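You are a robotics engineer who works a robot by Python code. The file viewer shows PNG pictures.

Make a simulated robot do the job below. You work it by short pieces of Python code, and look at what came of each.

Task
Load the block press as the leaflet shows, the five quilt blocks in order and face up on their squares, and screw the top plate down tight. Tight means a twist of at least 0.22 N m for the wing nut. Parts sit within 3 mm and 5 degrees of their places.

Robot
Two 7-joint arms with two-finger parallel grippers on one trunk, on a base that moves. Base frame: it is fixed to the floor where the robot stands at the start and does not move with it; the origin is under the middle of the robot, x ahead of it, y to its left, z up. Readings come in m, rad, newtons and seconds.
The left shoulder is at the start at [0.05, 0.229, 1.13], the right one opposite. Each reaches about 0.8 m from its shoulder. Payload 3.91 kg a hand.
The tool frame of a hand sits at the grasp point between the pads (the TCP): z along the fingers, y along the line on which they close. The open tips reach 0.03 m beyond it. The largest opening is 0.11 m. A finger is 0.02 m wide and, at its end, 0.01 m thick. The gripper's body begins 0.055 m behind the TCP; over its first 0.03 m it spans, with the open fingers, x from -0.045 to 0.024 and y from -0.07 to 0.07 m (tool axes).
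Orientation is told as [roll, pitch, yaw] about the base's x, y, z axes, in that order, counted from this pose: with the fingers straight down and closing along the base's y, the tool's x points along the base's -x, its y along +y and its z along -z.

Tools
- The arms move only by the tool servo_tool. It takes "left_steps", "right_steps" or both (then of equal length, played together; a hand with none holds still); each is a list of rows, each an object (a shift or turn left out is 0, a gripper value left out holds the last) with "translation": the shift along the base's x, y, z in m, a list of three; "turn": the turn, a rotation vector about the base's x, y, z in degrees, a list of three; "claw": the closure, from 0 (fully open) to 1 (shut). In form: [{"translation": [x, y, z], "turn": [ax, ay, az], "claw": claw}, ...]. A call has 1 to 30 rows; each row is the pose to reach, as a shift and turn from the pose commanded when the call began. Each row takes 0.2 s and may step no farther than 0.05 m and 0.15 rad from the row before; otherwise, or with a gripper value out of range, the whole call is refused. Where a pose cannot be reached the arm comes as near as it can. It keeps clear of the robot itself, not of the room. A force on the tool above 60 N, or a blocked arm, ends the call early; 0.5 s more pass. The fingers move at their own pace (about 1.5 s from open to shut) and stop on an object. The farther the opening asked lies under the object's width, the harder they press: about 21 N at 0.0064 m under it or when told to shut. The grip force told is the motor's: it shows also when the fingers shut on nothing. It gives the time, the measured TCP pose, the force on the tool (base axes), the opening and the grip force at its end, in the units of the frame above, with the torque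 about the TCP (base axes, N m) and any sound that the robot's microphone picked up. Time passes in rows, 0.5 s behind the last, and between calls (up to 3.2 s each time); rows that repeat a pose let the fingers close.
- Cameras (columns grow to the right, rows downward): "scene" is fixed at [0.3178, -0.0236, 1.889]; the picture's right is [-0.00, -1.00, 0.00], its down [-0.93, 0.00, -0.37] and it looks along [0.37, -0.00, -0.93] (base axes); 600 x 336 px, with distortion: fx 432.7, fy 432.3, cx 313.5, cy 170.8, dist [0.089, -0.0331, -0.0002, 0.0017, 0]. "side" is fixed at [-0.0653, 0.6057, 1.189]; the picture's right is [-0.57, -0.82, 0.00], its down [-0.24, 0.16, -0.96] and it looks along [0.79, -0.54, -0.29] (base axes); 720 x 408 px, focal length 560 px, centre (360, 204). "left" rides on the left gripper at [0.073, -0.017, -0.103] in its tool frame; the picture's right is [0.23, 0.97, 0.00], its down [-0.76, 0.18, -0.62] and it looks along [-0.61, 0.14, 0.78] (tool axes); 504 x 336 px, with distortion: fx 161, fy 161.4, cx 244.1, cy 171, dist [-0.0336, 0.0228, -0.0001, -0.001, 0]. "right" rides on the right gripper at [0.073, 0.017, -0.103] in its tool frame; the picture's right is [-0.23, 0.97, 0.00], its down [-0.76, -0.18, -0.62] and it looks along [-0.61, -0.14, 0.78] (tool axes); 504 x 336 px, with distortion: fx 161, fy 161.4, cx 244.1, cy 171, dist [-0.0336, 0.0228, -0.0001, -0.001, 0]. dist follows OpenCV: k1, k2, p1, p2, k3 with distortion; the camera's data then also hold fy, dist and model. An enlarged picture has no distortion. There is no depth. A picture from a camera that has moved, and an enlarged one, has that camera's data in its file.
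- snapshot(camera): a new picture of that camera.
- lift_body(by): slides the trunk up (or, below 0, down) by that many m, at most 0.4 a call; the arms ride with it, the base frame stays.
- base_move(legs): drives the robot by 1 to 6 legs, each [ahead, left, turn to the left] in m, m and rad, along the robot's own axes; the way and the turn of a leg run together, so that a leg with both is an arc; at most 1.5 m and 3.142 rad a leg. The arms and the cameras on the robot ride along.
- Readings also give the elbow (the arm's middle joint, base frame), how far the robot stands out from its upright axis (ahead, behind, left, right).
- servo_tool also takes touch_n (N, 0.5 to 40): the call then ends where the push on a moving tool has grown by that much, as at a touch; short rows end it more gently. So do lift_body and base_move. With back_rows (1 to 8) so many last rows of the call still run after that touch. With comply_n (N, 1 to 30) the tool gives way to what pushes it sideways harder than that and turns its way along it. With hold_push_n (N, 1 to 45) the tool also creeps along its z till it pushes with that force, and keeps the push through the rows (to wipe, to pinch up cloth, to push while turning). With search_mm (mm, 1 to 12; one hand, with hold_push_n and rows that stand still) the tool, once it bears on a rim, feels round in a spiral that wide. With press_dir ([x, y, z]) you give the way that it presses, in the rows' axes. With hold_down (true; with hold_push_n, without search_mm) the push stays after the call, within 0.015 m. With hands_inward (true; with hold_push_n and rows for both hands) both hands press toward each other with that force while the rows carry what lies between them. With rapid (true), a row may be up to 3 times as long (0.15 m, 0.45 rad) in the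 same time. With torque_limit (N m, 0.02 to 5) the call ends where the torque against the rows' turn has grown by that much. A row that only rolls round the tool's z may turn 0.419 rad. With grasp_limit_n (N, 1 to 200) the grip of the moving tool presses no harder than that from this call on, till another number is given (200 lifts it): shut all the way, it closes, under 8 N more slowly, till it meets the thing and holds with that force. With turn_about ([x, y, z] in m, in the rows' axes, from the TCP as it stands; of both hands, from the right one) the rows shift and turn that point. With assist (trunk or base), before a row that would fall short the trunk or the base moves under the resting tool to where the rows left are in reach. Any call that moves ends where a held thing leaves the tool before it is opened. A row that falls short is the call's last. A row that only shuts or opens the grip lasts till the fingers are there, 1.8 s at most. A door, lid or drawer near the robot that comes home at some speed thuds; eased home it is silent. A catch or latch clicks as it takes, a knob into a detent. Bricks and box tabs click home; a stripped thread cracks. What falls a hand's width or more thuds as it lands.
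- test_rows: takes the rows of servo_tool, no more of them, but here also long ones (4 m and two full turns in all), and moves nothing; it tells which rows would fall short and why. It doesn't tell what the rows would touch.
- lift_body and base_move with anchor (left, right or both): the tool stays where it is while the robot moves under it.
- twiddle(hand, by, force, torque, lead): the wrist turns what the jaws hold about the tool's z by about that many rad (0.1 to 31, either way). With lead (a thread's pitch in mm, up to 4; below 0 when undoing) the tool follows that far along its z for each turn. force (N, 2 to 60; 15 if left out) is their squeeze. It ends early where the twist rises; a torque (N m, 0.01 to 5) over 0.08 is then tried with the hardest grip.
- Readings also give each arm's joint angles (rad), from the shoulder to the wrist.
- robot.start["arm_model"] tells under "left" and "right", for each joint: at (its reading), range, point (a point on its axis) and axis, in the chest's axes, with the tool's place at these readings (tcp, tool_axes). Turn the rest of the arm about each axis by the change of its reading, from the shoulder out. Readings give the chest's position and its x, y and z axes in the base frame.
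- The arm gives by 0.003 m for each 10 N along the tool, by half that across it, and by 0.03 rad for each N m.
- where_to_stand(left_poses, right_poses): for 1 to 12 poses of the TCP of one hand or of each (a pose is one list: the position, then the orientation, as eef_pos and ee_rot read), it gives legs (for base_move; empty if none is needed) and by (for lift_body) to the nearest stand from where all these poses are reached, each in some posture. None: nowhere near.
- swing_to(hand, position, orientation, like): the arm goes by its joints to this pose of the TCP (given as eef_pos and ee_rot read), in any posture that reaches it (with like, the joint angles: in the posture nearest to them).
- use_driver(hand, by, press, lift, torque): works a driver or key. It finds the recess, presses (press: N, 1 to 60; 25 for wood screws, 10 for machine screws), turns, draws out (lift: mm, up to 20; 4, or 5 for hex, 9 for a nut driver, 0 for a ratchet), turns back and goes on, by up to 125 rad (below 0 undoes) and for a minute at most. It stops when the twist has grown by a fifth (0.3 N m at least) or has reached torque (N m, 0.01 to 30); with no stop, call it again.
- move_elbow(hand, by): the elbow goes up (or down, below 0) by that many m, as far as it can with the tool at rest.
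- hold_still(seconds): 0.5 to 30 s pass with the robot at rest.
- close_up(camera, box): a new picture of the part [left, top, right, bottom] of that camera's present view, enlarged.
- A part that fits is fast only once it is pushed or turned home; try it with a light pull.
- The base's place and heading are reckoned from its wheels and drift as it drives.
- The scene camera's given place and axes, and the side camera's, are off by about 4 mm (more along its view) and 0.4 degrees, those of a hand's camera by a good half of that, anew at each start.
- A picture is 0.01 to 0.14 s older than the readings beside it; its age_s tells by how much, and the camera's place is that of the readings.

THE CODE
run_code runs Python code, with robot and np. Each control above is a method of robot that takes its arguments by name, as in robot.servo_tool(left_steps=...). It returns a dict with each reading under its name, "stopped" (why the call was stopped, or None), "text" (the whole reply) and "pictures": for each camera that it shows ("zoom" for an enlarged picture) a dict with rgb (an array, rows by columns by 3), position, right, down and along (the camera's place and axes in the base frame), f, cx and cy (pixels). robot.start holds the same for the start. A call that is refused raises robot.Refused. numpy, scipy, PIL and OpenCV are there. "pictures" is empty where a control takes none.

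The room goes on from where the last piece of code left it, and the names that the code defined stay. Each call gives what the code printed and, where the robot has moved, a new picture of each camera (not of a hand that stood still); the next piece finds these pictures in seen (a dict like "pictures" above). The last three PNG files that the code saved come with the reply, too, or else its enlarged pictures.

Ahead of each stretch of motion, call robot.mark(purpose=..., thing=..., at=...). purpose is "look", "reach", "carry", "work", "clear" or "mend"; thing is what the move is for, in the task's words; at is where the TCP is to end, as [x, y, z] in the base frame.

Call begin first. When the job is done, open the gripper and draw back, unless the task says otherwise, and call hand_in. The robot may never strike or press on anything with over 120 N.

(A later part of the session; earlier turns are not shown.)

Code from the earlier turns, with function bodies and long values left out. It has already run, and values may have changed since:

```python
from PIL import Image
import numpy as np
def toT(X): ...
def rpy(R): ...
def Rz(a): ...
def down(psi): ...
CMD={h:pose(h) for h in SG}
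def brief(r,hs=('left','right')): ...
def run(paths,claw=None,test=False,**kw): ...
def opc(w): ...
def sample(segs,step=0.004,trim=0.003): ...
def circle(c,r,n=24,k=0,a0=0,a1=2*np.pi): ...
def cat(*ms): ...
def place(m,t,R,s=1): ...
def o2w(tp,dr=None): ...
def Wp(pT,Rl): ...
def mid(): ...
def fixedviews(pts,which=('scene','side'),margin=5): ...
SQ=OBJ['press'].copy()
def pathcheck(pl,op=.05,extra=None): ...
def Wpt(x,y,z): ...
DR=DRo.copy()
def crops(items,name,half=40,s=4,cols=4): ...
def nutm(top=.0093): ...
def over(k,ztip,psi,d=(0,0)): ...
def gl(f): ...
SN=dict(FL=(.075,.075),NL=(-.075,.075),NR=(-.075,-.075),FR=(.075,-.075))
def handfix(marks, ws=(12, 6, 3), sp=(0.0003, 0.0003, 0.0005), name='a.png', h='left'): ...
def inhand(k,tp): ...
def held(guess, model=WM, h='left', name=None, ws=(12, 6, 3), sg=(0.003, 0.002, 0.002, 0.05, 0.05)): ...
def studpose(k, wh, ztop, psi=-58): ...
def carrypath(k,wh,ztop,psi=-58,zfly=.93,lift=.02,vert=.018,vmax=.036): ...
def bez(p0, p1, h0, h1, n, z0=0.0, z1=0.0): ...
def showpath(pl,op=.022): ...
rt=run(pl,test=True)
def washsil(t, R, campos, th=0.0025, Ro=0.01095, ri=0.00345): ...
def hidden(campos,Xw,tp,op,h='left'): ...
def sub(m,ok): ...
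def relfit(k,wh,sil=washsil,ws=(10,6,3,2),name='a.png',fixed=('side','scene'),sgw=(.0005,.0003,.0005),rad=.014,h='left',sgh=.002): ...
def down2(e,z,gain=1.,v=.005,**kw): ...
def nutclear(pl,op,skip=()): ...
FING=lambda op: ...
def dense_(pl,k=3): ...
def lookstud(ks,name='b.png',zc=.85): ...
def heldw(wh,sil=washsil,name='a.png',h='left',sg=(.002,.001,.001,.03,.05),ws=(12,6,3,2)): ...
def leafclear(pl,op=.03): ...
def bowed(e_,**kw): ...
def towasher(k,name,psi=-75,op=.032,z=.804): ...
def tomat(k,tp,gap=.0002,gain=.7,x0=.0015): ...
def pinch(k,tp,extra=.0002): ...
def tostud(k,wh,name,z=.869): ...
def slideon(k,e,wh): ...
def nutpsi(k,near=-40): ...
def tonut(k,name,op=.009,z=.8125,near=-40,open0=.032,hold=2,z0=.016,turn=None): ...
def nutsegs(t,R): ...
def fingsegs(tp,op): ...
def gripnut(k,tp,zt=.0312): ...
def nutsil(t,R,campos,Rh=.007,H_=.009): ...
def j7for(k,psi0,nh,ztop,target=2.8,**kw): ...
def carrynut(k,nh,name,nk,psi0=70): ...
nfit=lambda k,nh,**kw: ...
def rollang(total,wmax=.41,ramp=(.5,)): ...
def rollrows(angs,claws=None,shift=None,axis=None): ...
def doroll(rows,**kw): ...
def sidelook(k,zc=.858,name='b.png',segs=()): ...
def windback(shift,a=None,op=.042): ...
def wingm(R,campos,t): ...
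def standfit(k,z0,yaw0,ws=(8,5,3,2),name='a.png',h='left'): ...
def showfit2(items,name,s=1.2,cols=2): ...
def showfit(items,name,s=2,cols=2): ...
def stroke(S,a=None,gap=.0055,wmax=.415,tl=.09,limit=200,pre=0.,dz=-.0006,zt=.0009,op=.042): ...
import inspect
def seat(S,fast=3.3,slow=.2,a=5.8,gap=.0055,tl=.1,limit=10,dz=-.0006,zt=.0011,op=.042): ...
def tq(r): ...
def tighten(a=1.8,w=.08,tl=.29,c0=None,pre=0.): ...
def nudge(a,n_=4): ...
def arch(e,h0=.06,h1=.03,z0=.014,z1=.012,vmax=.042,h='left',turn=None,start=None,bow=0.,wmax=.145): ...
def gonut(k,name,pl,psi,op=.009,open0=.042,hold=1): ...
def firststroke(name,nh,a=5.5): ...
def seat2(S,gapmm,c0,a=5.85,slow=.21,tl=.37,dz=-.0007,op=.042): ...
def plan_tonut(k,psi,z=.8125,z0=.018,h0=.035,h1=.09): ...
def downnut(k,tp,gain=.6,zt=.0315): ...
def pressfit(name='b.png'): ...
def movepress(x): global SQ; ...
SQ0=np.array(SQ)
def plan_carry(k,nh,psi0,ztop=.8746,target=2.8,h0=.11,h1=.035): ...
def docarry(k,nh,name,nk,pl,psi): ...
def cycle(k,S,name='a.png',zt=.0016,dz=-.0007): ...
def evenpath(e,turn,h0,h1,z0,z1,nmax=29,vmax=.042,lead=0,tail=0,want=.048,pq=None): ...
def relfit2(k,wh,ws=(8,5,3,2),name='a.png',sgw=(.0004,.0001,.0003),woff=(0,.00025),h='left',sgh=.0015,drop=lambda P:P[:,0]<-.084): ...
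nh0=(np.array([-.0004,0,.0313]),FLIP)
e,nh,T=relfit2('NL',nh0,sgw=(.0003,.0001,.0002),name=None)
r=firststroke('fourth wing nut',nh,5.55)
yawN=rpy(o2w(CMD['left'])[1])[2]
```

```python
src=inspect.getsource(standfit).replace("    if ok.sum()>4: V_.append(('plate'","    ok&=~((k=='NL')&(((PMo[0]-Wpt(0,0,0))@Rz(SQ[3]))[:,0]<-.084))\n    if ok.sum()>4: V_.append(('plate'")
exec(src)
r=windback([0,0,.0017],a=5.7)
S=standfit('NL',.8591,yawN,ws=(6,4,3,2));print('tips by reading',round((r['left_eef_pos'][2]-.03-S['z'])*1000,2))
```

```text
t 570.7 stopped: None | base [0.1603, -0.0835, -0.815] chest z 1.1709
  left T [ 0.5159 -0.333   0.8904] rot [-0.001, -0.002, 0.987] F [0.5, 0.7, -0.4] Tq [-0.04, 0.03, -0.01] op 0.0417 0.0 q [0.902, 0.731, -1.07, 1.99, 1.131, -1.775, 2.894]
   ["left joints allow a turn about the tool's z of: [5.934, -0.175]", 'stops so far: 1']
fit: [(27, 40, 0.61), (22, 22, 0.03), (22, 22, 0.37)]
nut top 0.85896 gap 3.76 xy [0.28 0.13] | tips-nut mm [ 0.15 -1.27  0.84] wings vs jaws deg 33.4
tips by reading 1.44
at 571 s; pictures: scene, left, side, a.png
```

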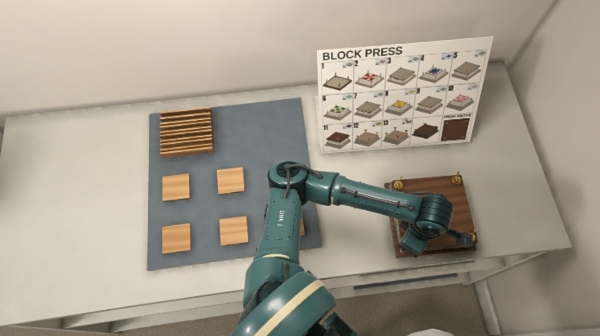

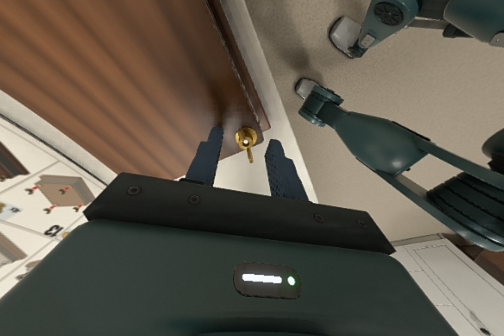

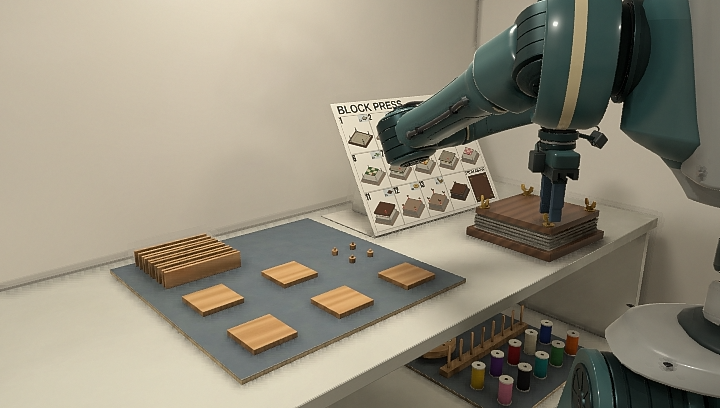

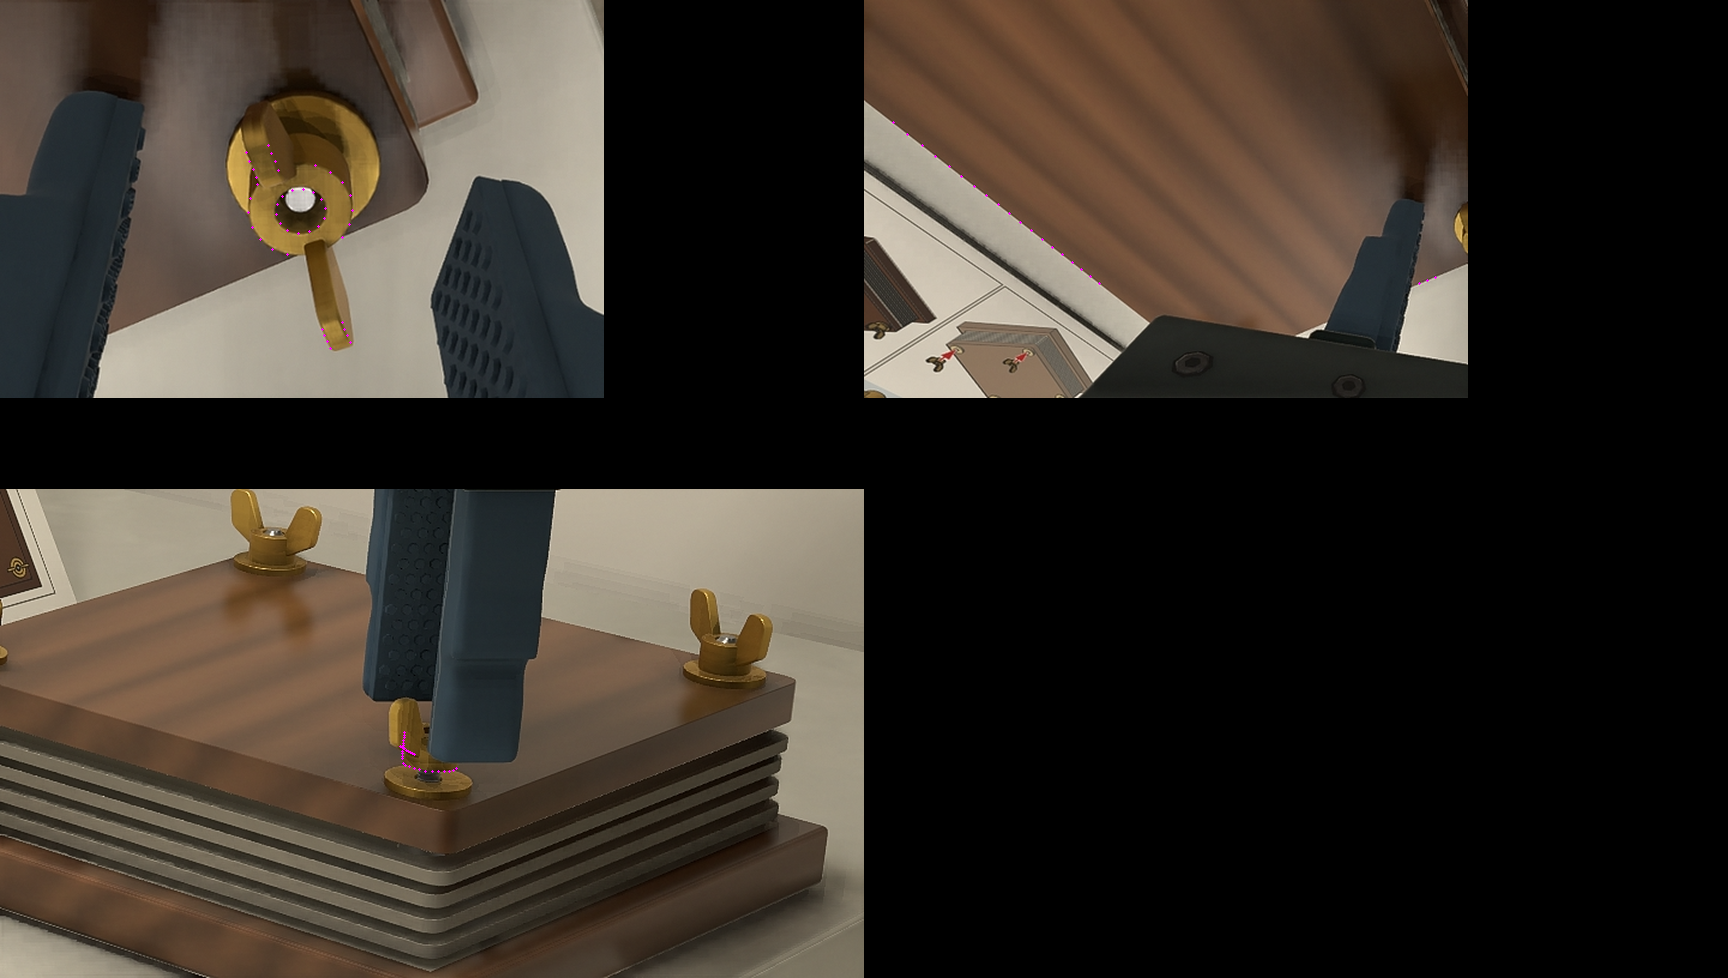

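```python
S=cycle('NL',S,name=None)
assert 2.4<(S['z']-.8552)*1000<3.3 and np.abs(S['off']).max()<.003
S=cycle('NL',S)
```

```text
t 575.1 stopped: None | base [0.1602, -0.0835, -0.815] chest z 1.1704
  left T [ 0.5165 -0.3315  0.8881] rot [0.002, 0.003, 1.464] F [-1.6, -0.6, 0.3] Tq [0.03, 0.06, 0.04] op 0.0056 1.0 q [1.309, 0.817, -1.562, 2.0, 1.332, -1.478, -2.81]
   ["left joints allow a turn about the tool's z of: [0.175, -5.934]", 'stops so far: 1']
t 579.4 stopped: None | base [0.1603, -0.0835, -0.815] chest z 1.1701
  left T [ 0.5155 -0.3333  0.8885] rot [0.001, 0.004, 0.989] F [-0.3, 0.4, -0.4] Tq [0.02, 0.0, 0.01] op 0.0418 0.1 q [0.901, 0.735, -1.07, 1.993, 1.134, -1.768, 2.896]
   ["left joints allow a turn about the tool's z of: [5.934, -0.175]", 'stops so far: 1']
fit: [(31, 41, 0.39), (22, 22, 0.03), (20, 27, 0.36)]
nut top 0.85811 gap 2.91 xy [0.38 0.16] | tips-nut mm [ 0.04 -0.57  0.73] wings vs jaws deg 35.7
   tips by reading 0.39
t 584.0 stopped: None | base [0.1603, -0.0836, -0.815] chest z 1.1676
  left T [ 0.516  -0.3307  0.8888] rot [-0.005, 0.002, 1.465] F [1.6, -0.5, -0.3] Tq [0.0, 0.0, 0.04] op 0.0061 1.1 q [1.335, 0.813, -1.59, 2.0, 1.337, -1.466, -2.8]
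   ["left joints allow a turn about the tool's z of: [0.175, -5.934]", 'stops so far: 1']
t 588.2 stopped: None | base [0.1603, -0.0835, -0.815] chest z 1.1697
  left T [ 0.5181 -0.331   0.8883] rot [0.0, 0.002, 0.982] F [0.3, 0.0, -0.3] Tq [-0.04, -0.01, 0.03] op 0.0419 0.2 q [0.913, 0.745, -1.084, 1.995, 1.145, -1.761, 2.89]
   ["left joints allow a turn about the tool's z of: [5.934, -0.175]", 'stops so far: 1']
fit: [(13, 23, 0.68), (22, 22, 0.06), (21, 29, 0.3)]
nut top 0.85725 gap 2.05 xy [0.24 0.43] | tips-nut mm [1.76 0.82 1.1 ] wings vs jaws deg 33.1
   tips by reading 1.05
at 588 s; pictures: scene, side, a.png
```

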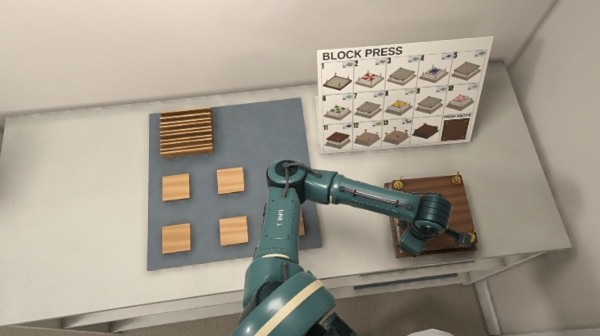

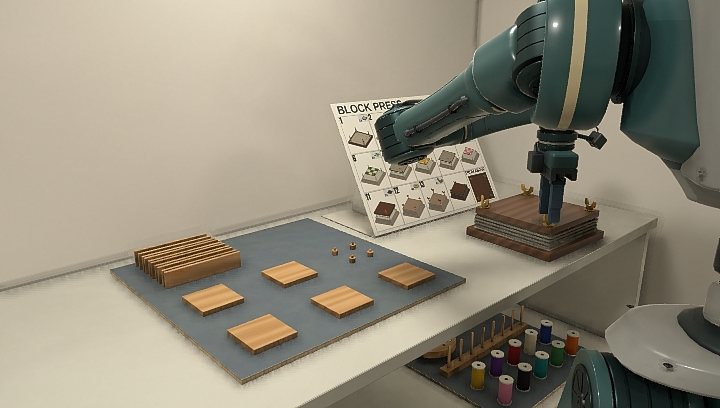

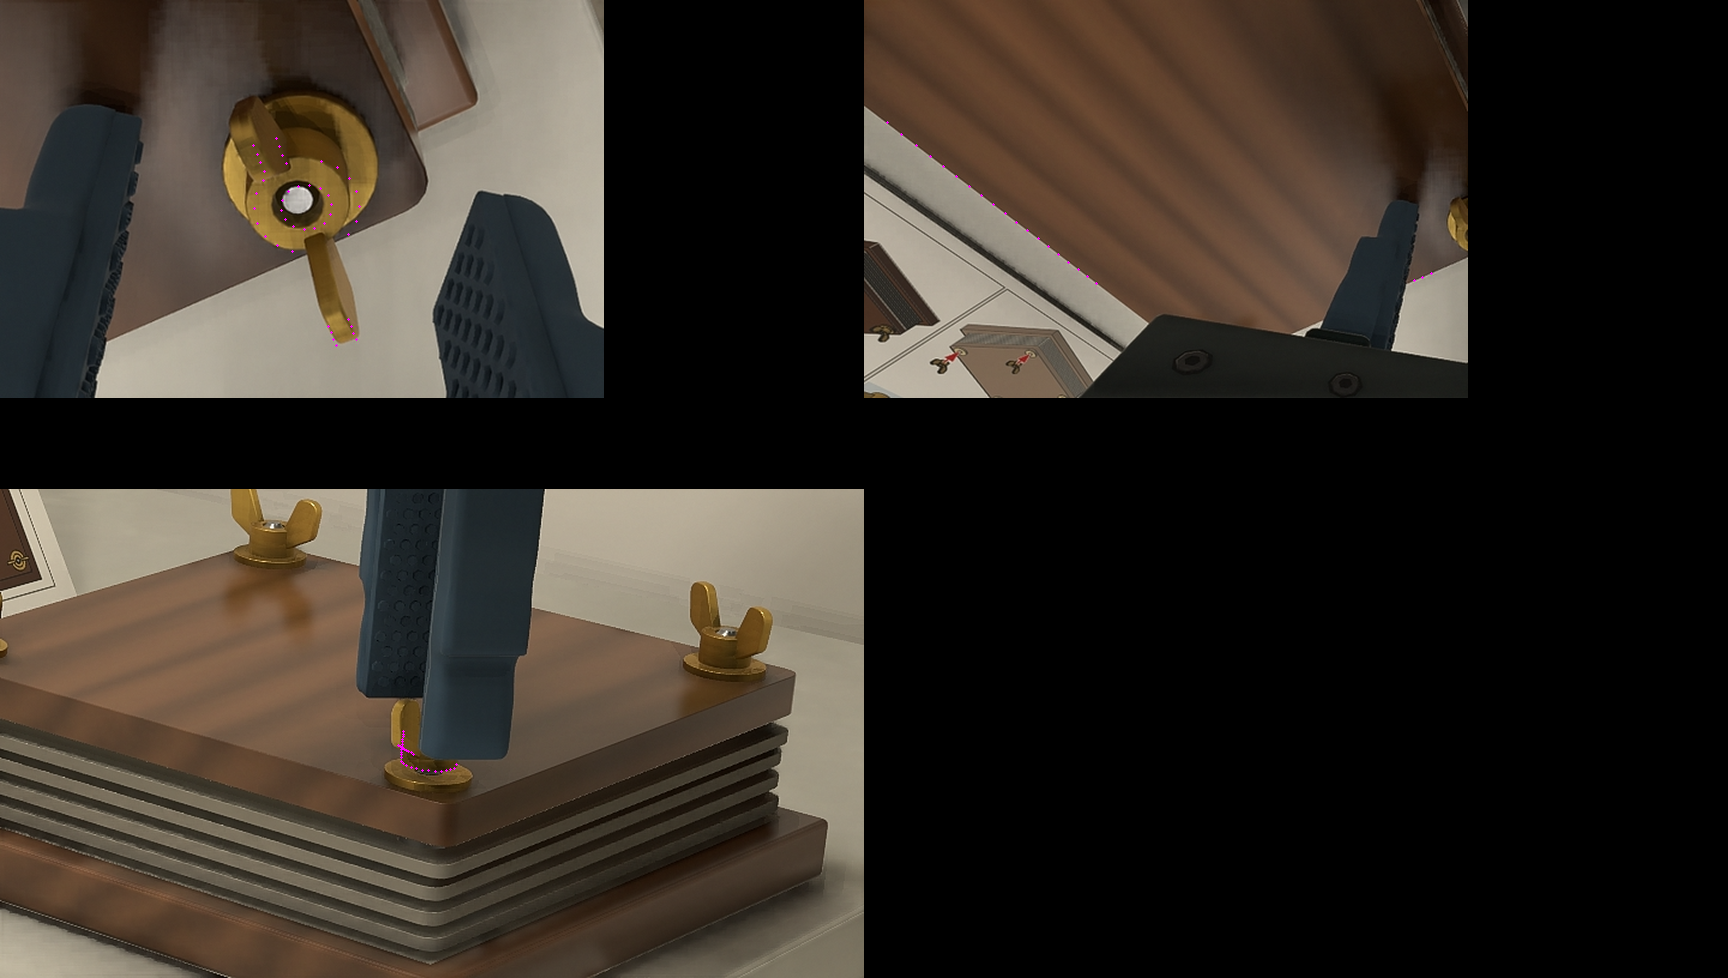

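```python
S=standfit('NL',.8571,S['yaw']+.07,ws=(12,8,5,3,2))
```

```text
fit: [(28, 38, 0.4), (22, 22, 0.04), (23, 32, 0.56)]
nut top 0.85701 gap 1.81 xy [0.59 0.1 ] | tips-nut mm [0.71 1.29 1.52] wings vs jaws deg 37.4
at 588 s; pictures: a.png
```

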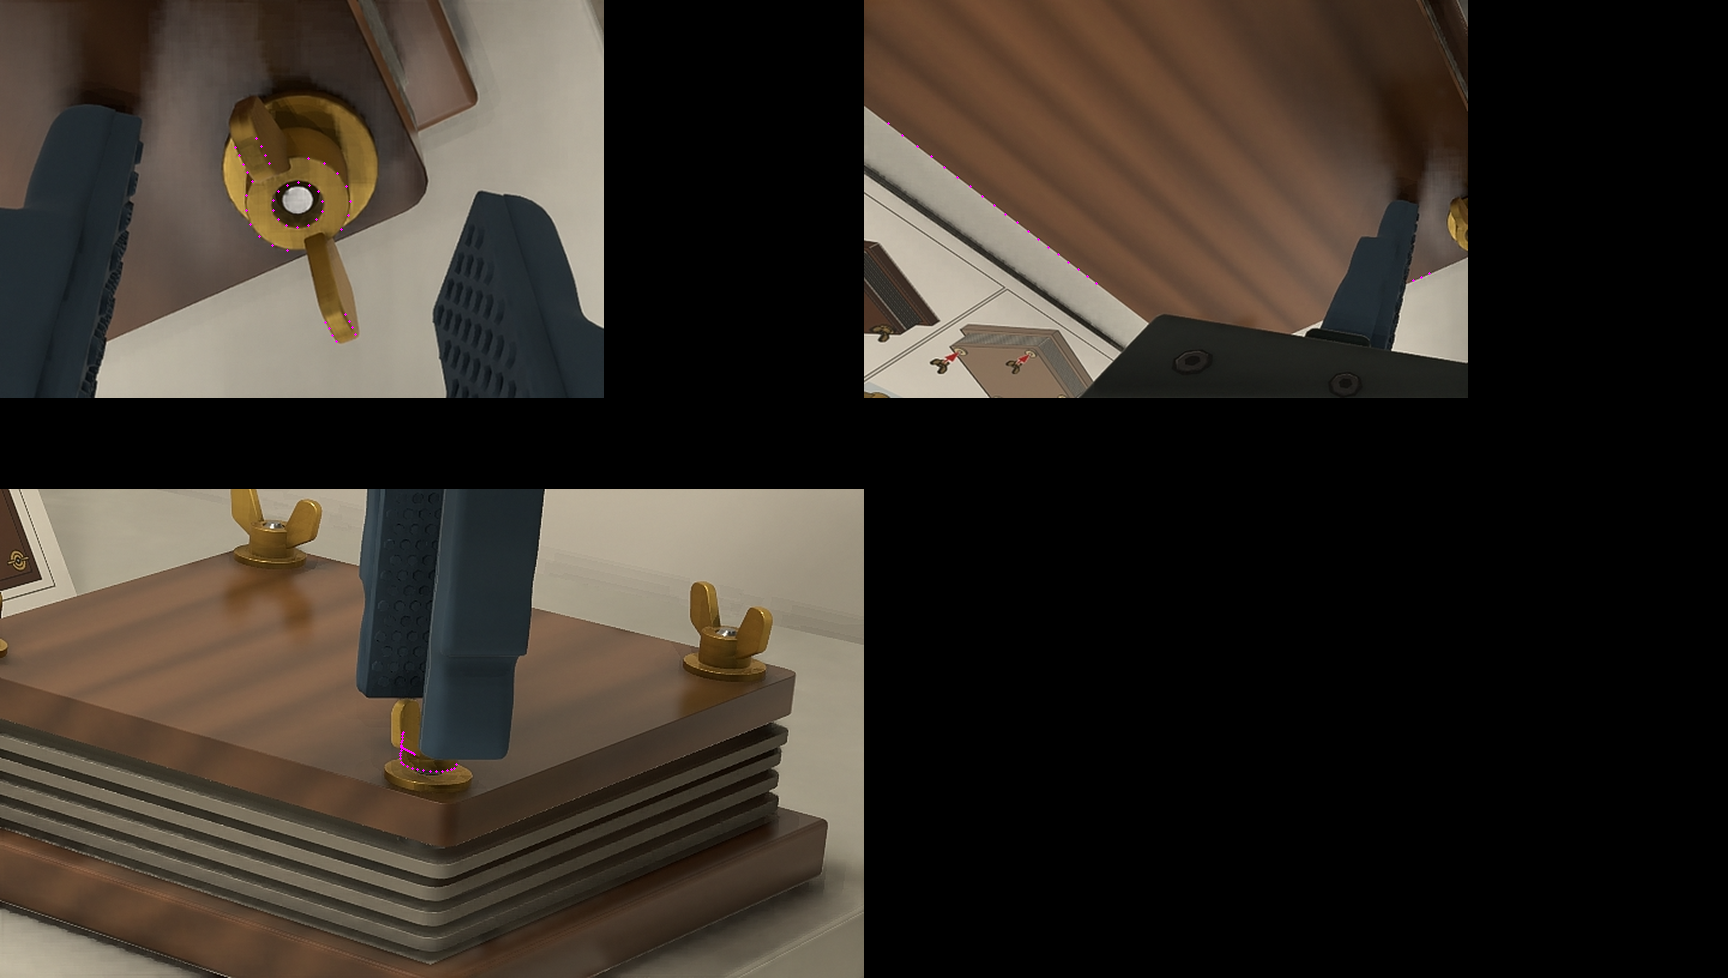

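```python
S['off'][:2]*=.75
S=cycle('NL',S,name=None)
S=standfit('NL',.8561,S['yaw'],ws=(12,8,5,3,2))
```

```text
t 592.5 stopped: None | base [0.1603, -0.0835, -0.815] chest z 1.1692
  left T [ 0.5169 -0.3307  0.887 ] rot [-0.004, 0.001, 1.467] F [1.2, 0.6, 0.0] Tq [-0.01, -0.06, 0.04] op 0.0061 1.3 q [1.316, 0.815, -1.578, 1.998, 1.328, -1.47, -2.805]
   ["left joints allow a turn about the tool's z of: [0.175, -5.934]", 'stops so far: 1']
t 596.5 stopped: None | base [0.1603, -0.0835, -0.815] chest z 1.1698
  left T [ 0.515  -0.3315  0.8872] rot [0.003, 0.004, 0.985] F [-0.2, 0.4, -0.1] Tq [0.01, 0.0, -0.03] op 0.0422 0.1 q [0.913, 0.738, -1.086, 1.991, 1.14, -1.759, 2.896]
   ["left joints allow a turn about the tool's z of: [5.934, -0.175]", 'stops so far: 1']
fit: [(26, 40, 0.49), (20, 20, 0.04), (24, 29, 0.33)]
nut top 0.85603 gap 0.83 xy [0.78 0.28] | tips-nut mm [-0.71 -0.56  1.43] wings vs jaws deg 37.4
   tips by reading 1.17
fit: [(27, 42, 0.58), (20, 20, 0.04), (23, 30, 0.41)]
nut top 0.85603 gap 0.83 xy [0.76 0.27] | tips-nut mm [-0.7  -0.58  1.48] wings vs jaws deg 37.4
at 597 s; pictures: scene, side, a.png
```

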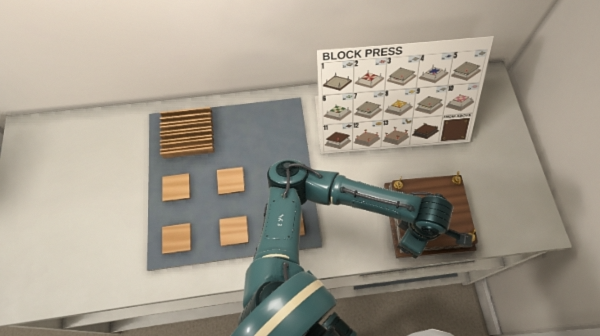

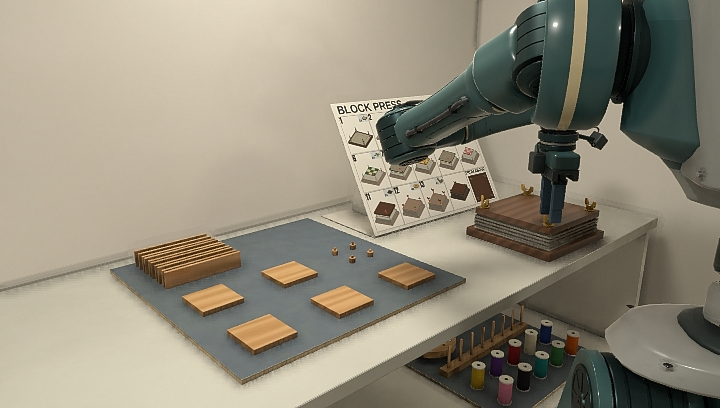

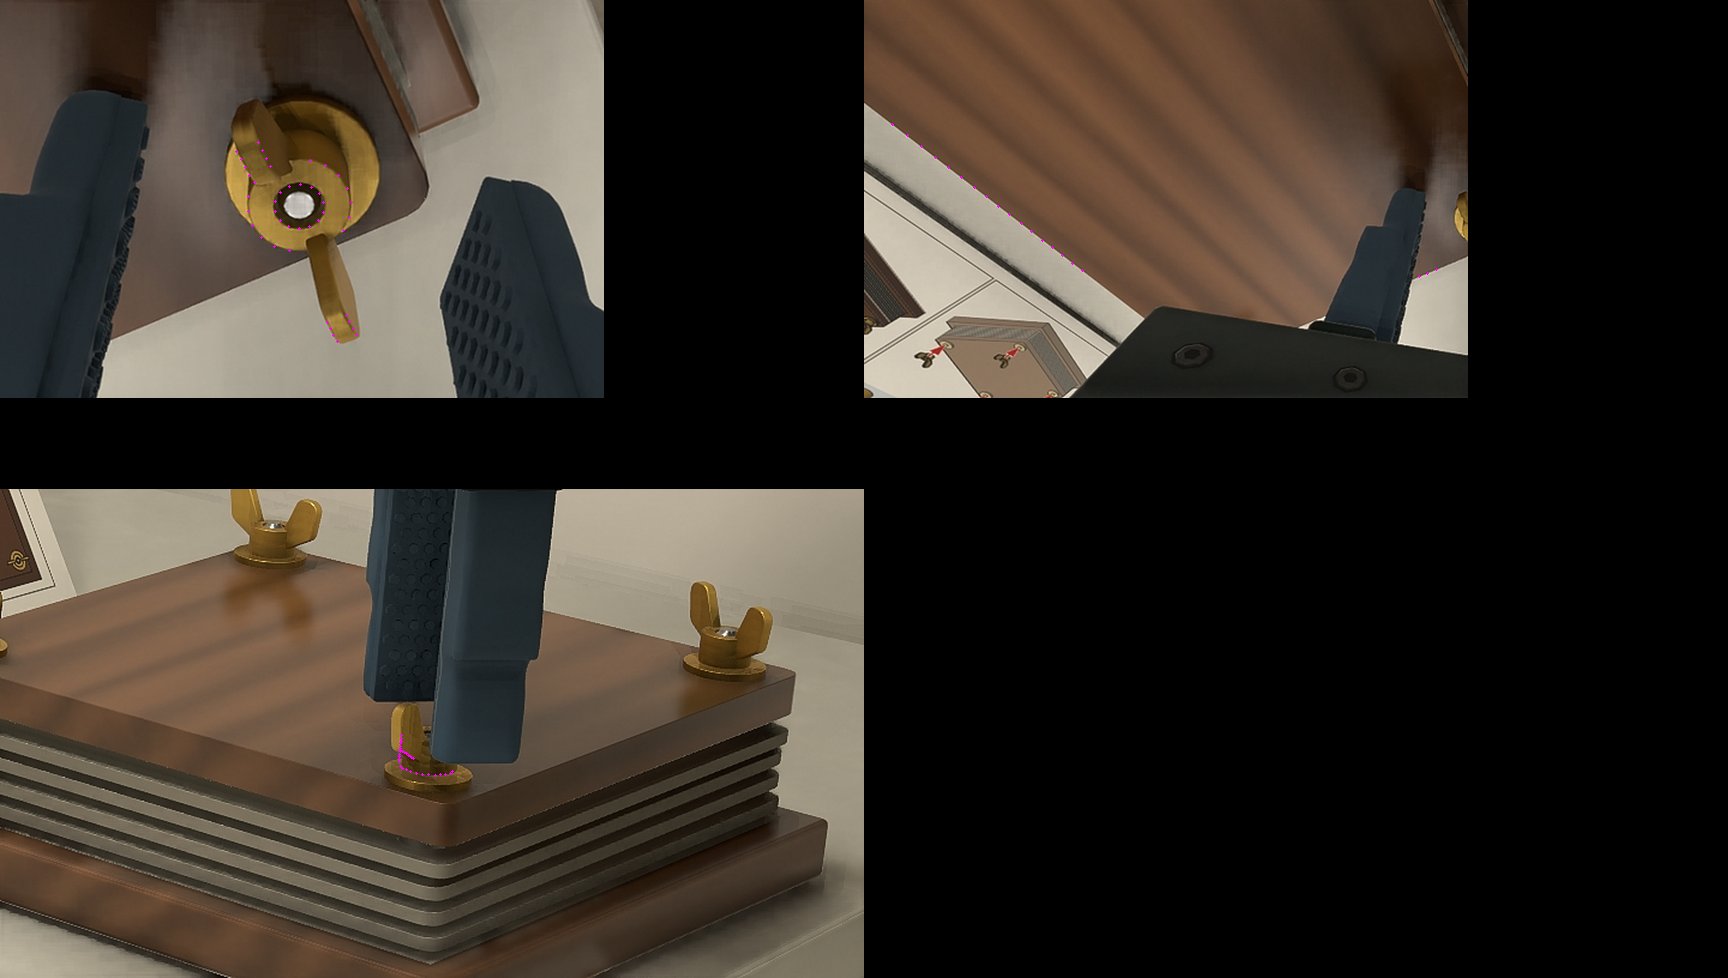

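```python
r=seat2(S,.95,[0,0,0],dz=-.0005)
yawN=rpy(o2w(CMD['left'])[1])[2]
```

```text
t 601.4 stopped: None | base [0.1603, -0.0835, -0.815] chest z 1.1714
  left T [ 0.5149 -0.3325  0.8874] rot [0.0, -0.001, 1.419] F [-0.4, -0.4, 0.5] Tq [0.01, 0.02, 0.09] op 0.0023 21.5 q [1.326, 0.81, -1.593, 1.991, 1.335, -1.457, -2.852]
   ["left joints allow a turn about the tool's z of: [0.175, -6.109]", 'stops so far: 1']
   Tz 0.09 F [-0.4, -0.4, 0.5] op 0.0023 grip 21.5 | []
at 601 s; pictures: scene, left, side
```

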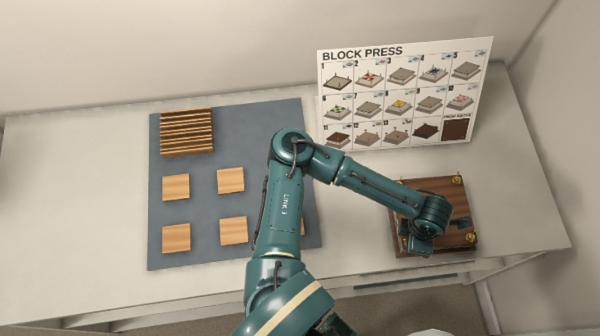

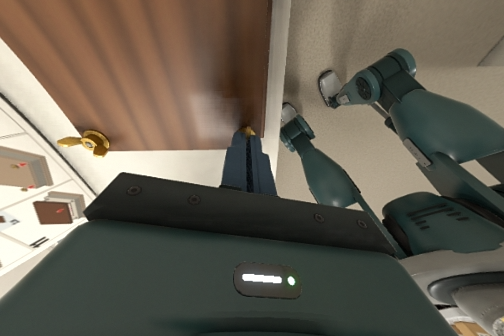

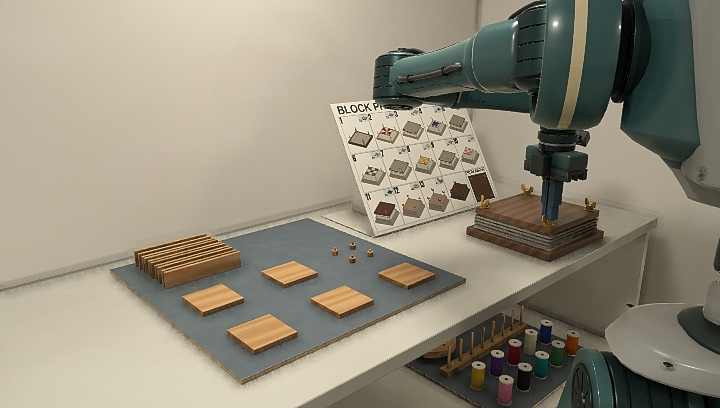

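```python
r=windback([0,0,0],a=np.pi)
S=standfit('NL',.8551,yawN,ws=(6,4,3,2));print('tips by reading',round((r['left_eef_pos'][2]-.03-.8551)*1000,2))
```

```text
t 604.5 stopped: None | base [0.1603, -0.0835, -0.815] chest z 1.1687
  left T [ 0.5153 -0.3326  0.8876] rot [-0.002, -0.002, -1.72] F [-0.2, 0.7, 0.1] Tq [-0.02, 0.02, -0.02] op 0.0425 0.1 q [1.141, 0.799, -1.363, 1.991, 1.26, -1.592, 0.253]
   ["left joints allow a turn about the tool's z of: [3.316, -2.967]", 'stops so far: 1']
fit: [(36, 38, 0.27), (60, 62, 0.1), (34, 37, 0.34)]
nut top 0.85509 gap -0.11 xy [0.29 0.17] | tips-nut mm [ 0.5  -0.96  1.93] wings vs jaws deg 0.6
tips by reading 2.5
at 605 s; pictures: scene, left, side, a.png
```

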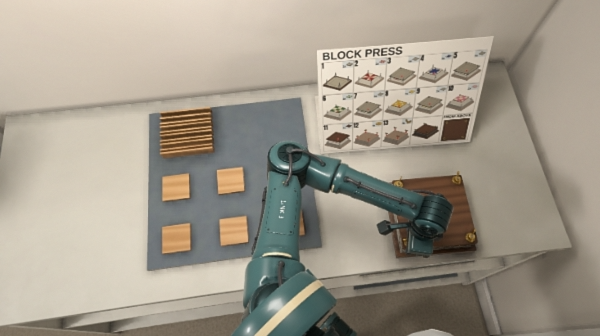

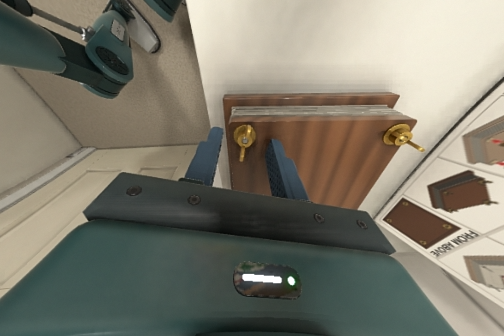

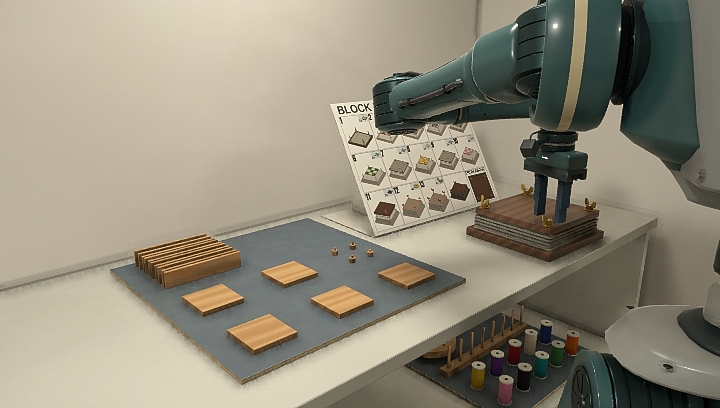

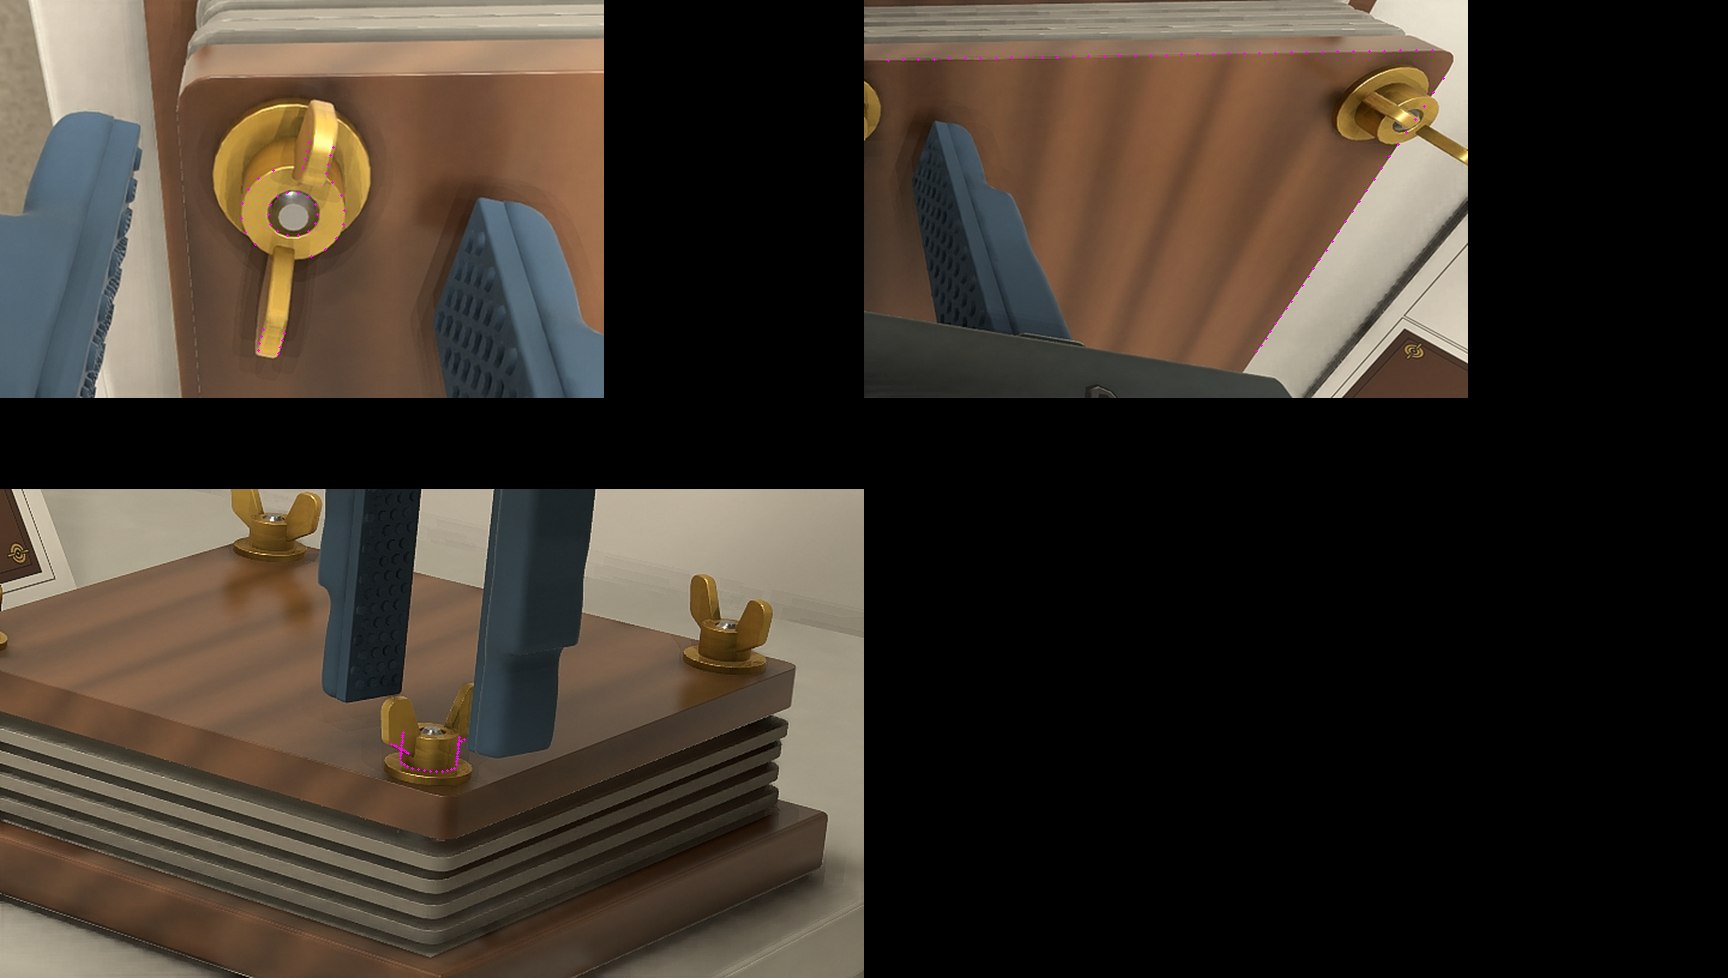

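```python
r=tighten(a=2.15,w=.15,tl=.45,c0=[-.0002,.0004,-.0003])
```

```text
t 610.0 stopped: None | base [0.1603, -0.0835, -0.815] chest z 1.1703
  left T [ 0.5158 -0.3321  0.8869] rot [0.001, 0.003, 2.42] F [0.1, 0.1, -0.1] Tq [-0.04, 0.01, 0.33] op 0.0023 20.9 q [1.276, 0.813, -1.534, 1.995, 1.311, -1.491, -1.857]
   ["left joints allow a turn about the tool's z of: [1.047, -5.061]", 'stops so far: 1']
   Tz 0.33 F [0.1, 0.1, -0.1] op 0.0023 grip 20.9 | []
turned 2.147
at 610 s; pictures: scene, left, side
```

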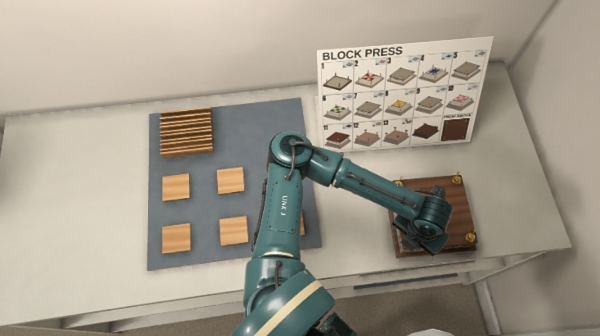

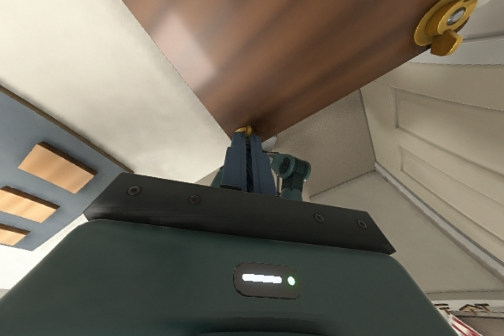

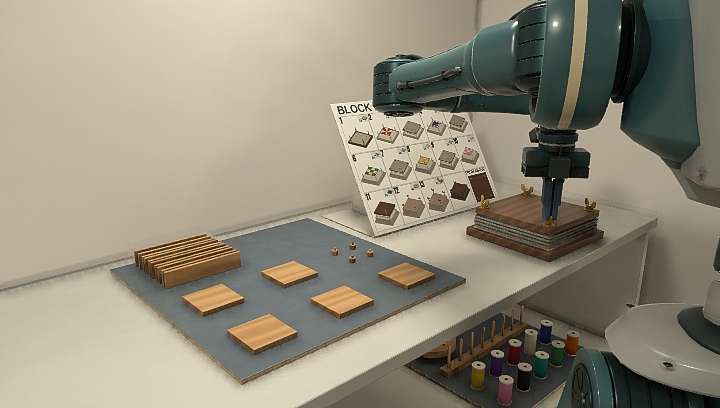

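```python
t,R=CMD['left'];pT=toT(o2w(CMD['left'])[0]);print(pT)
e_=(Wp([.43,-.20,1.03],down(0))[0],R)
pl=arch(e_,h0=.09,h1=.0,z0=.022,z1=.002,vmax=.035)
for x_ in pl['left']: print((toT(o2w(x_)[0])-[0,0,.03]).round(3),end=' ')
pathcheck(pl,.1);n_=len(pl['left'])
pl={'left':[CMD['left']]+pl['left']};cl=[opc(.042)]*4+[0.]*(n_-3)
rt=run(pl,test=True);assert 'every row' in rt['text']
robot.mark(purpose='clear',thing='fourth wing nut',at=list(map(float,e_[0])))
r=run(pl,claw={'left':cl});brief(r,['left','right'])
```

```text
[ 0.5214 -0.3302  0.8869]
[ 0.521 -0.33   0.865] [ 0.521 -0.33   0.884] [ 0.518 -0.325  0.91 ] [ 0.507 -0.31   0.936] [ 0.492 -0.289  0.958] [ 0.475 -0.264  0.975] [ 0.458 -0.24   0.987] [ 0.444 -0.22   0.996] [ 0.434 -0.205  1.001] [ 0.43 -0.2   1.  ] left {'rack': 0.511, 'leaf': 0.245, 'table': 0.084, 'studs': 0.007, 'wall': 0.351}
test: left hand would fall short: row 10, 11 (row 10: joint 4 at its end (1 is at the shoulder); short by 0.02 m and 0.0 rad; the last pose is in reach with the trunk moved by -0.1 m; with assist the robot looks for a place from which the rows are in reach)
Traceback (most recent call last):
  File "code245", line 7, in <module>
    rt=run(pl,test=True);assert 'every row' in rt['text']
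                                ^^^^^^^^^^^^^^^^^^^^^^^^^
AssertionError
at 610 s; pictures: scene, side
```

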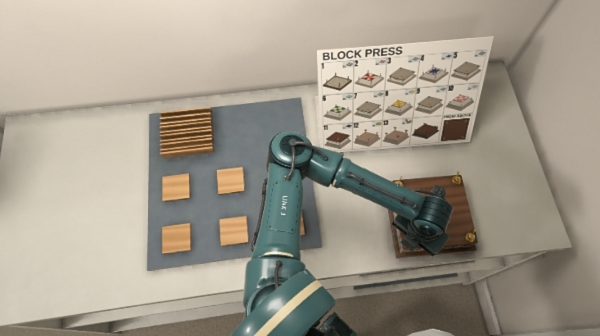

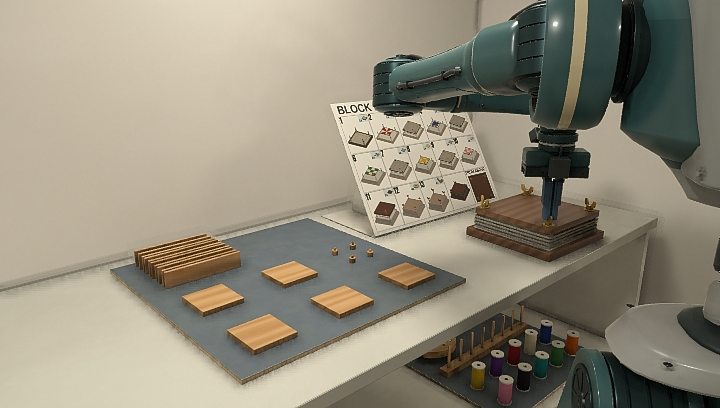

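```python
e_=(Wp([.55,-.17,1.02],down(0))[0],R)
pl=arch(e_,h0=.09,h1=.0,z0=.022,z1=.002,vmax=.035)
for x_ in pl['left']: print((toT(o2w(x_)[0])-[0,0,.03]).round(3),end=' ')
pathcheck(pl,.1);n_=len(pl['left'])
pl={'left':[CMD['left']]+pl['left']};cl=[opc(.042)]*4+[0.]*(n_-3)
rt=run(pl,test=True);assert 'every row' in rt['text']
robot.mark(purpose='clear',thing='fourth wing nut',at=list(map(float,e_[0])))
r=run(pl,claw={'left':cl});brief(r,['left','right'])
```

```text
[ 0.521 -0.33   0.865] [ 0.521 -0.33   0.884] [ 0.523 -0.323  0.909] [ 0.526 -0.305  0.935] [ 0.531 -0.278  0.955] [ 0.536 -0.248  0.97 ] [ 0.541 -0.219  0.98 ] [ 0.546 -0.194  0.987] [ 0.549 -0.176  0.991] [ 0.55 -0.17  0.99] left {'rack': 0.406, 'leaf': 0.245, 'table': 0.084, 'studs': 0.007, 'wall': 0.351}
test: every row is in reach
t 613.3 stopped: None | base [0.1603, -0.0835, -0.815] chest z 1.1703
  left T [ 0.5453 -0.1727  1.0202] rot [-0.002, 0.007, 2.408] F [1.3, -0.1, -0.1] Tq [-0.01, -0.02, 0.0] op 0.11 0.1 q [1.459, 1.419, -1.278, 2.452, 1.696, -1.698, -2.018]
  right T [ 0.1984 -0.5328  1.0039] rot [0.0, 0.0, 0.758] F [-0.1, -0.6, 0.1] Tq [-0.02, 0.0, -0.02] op 0.0497 0.0 q [1.419, 0.951, -1.312, 2.136, 1.567, -1.731, -0.4]
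   ["left joints allow a turn about the tool's z of: [0.873, -4.887]", 'stops so far: 1']
at 613 s; pictures: scene, left, side
```

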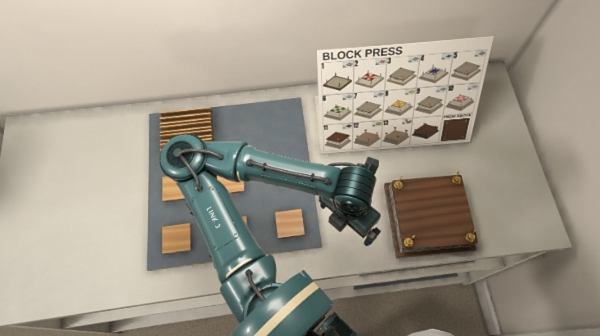

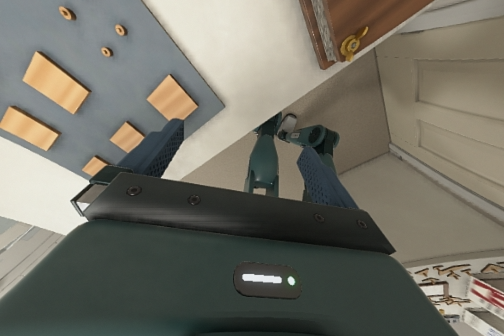

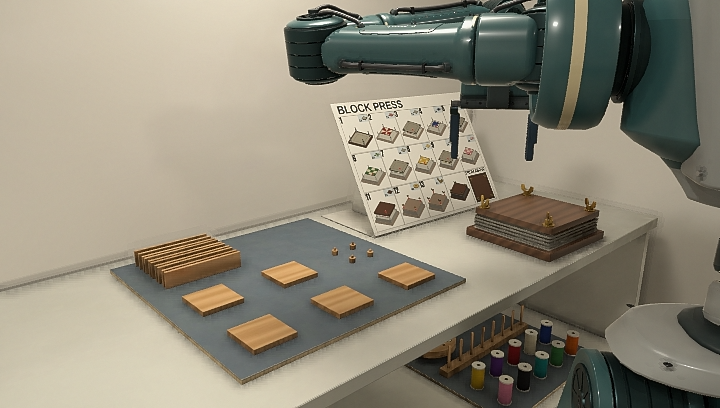

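```python
x=pressfit(name='a.png');movepress(x);print('press moved in all mm',((SQ-SQ0)[:2]*1000).round(2),'deg',np.degrees(SQ[3]-SQ0[3]).round(2))
# wing directions as left by the jaws, drawn over the present pictures
rel={'FL':2.731,'NR':2.74,'FR':3.072,'NL':2.42};its=[]
for which in('scene','side'):
    for k,y in rel.items():
        p_,c_=fixedviews([Wpt(*SN[k],.856)],(which,))[0]
        m=cat(sample([([s*.011,0,.011],[s*.016,0,.011],0) for s in(1,-1)],.0007,.0001),circle([0,0,0],.007,20))
        its.append((p_,c_,*place(m,Wpt(*SN[k],.8549),Rz(y+DR[2]))))
crops(its,'b.png',58,4,4)
a=Image.new('RGB',(1440,408+336));
for i,(c,y0) in enumerate((('side',0),('scene',408))):
    a.paste(Image.fromarray(robot.start['pictures'][c]['rgb']),(0,y0));a.paste(Image.fromarray(robot.snapshot(camera=c)['pictures'][c]['rgb']),(720,y0))
a.save('c.png')
```

```text
fit: [(135, 140, 0.1), (148, 153, 0.12)]
plate shift mm [0.16 0.08] turn deg -0.06 dz -0.01
press moved in all mm [-0.41  0.93] deg -0.12
at 613 s; pictures: a.png, b.png, c.png
```

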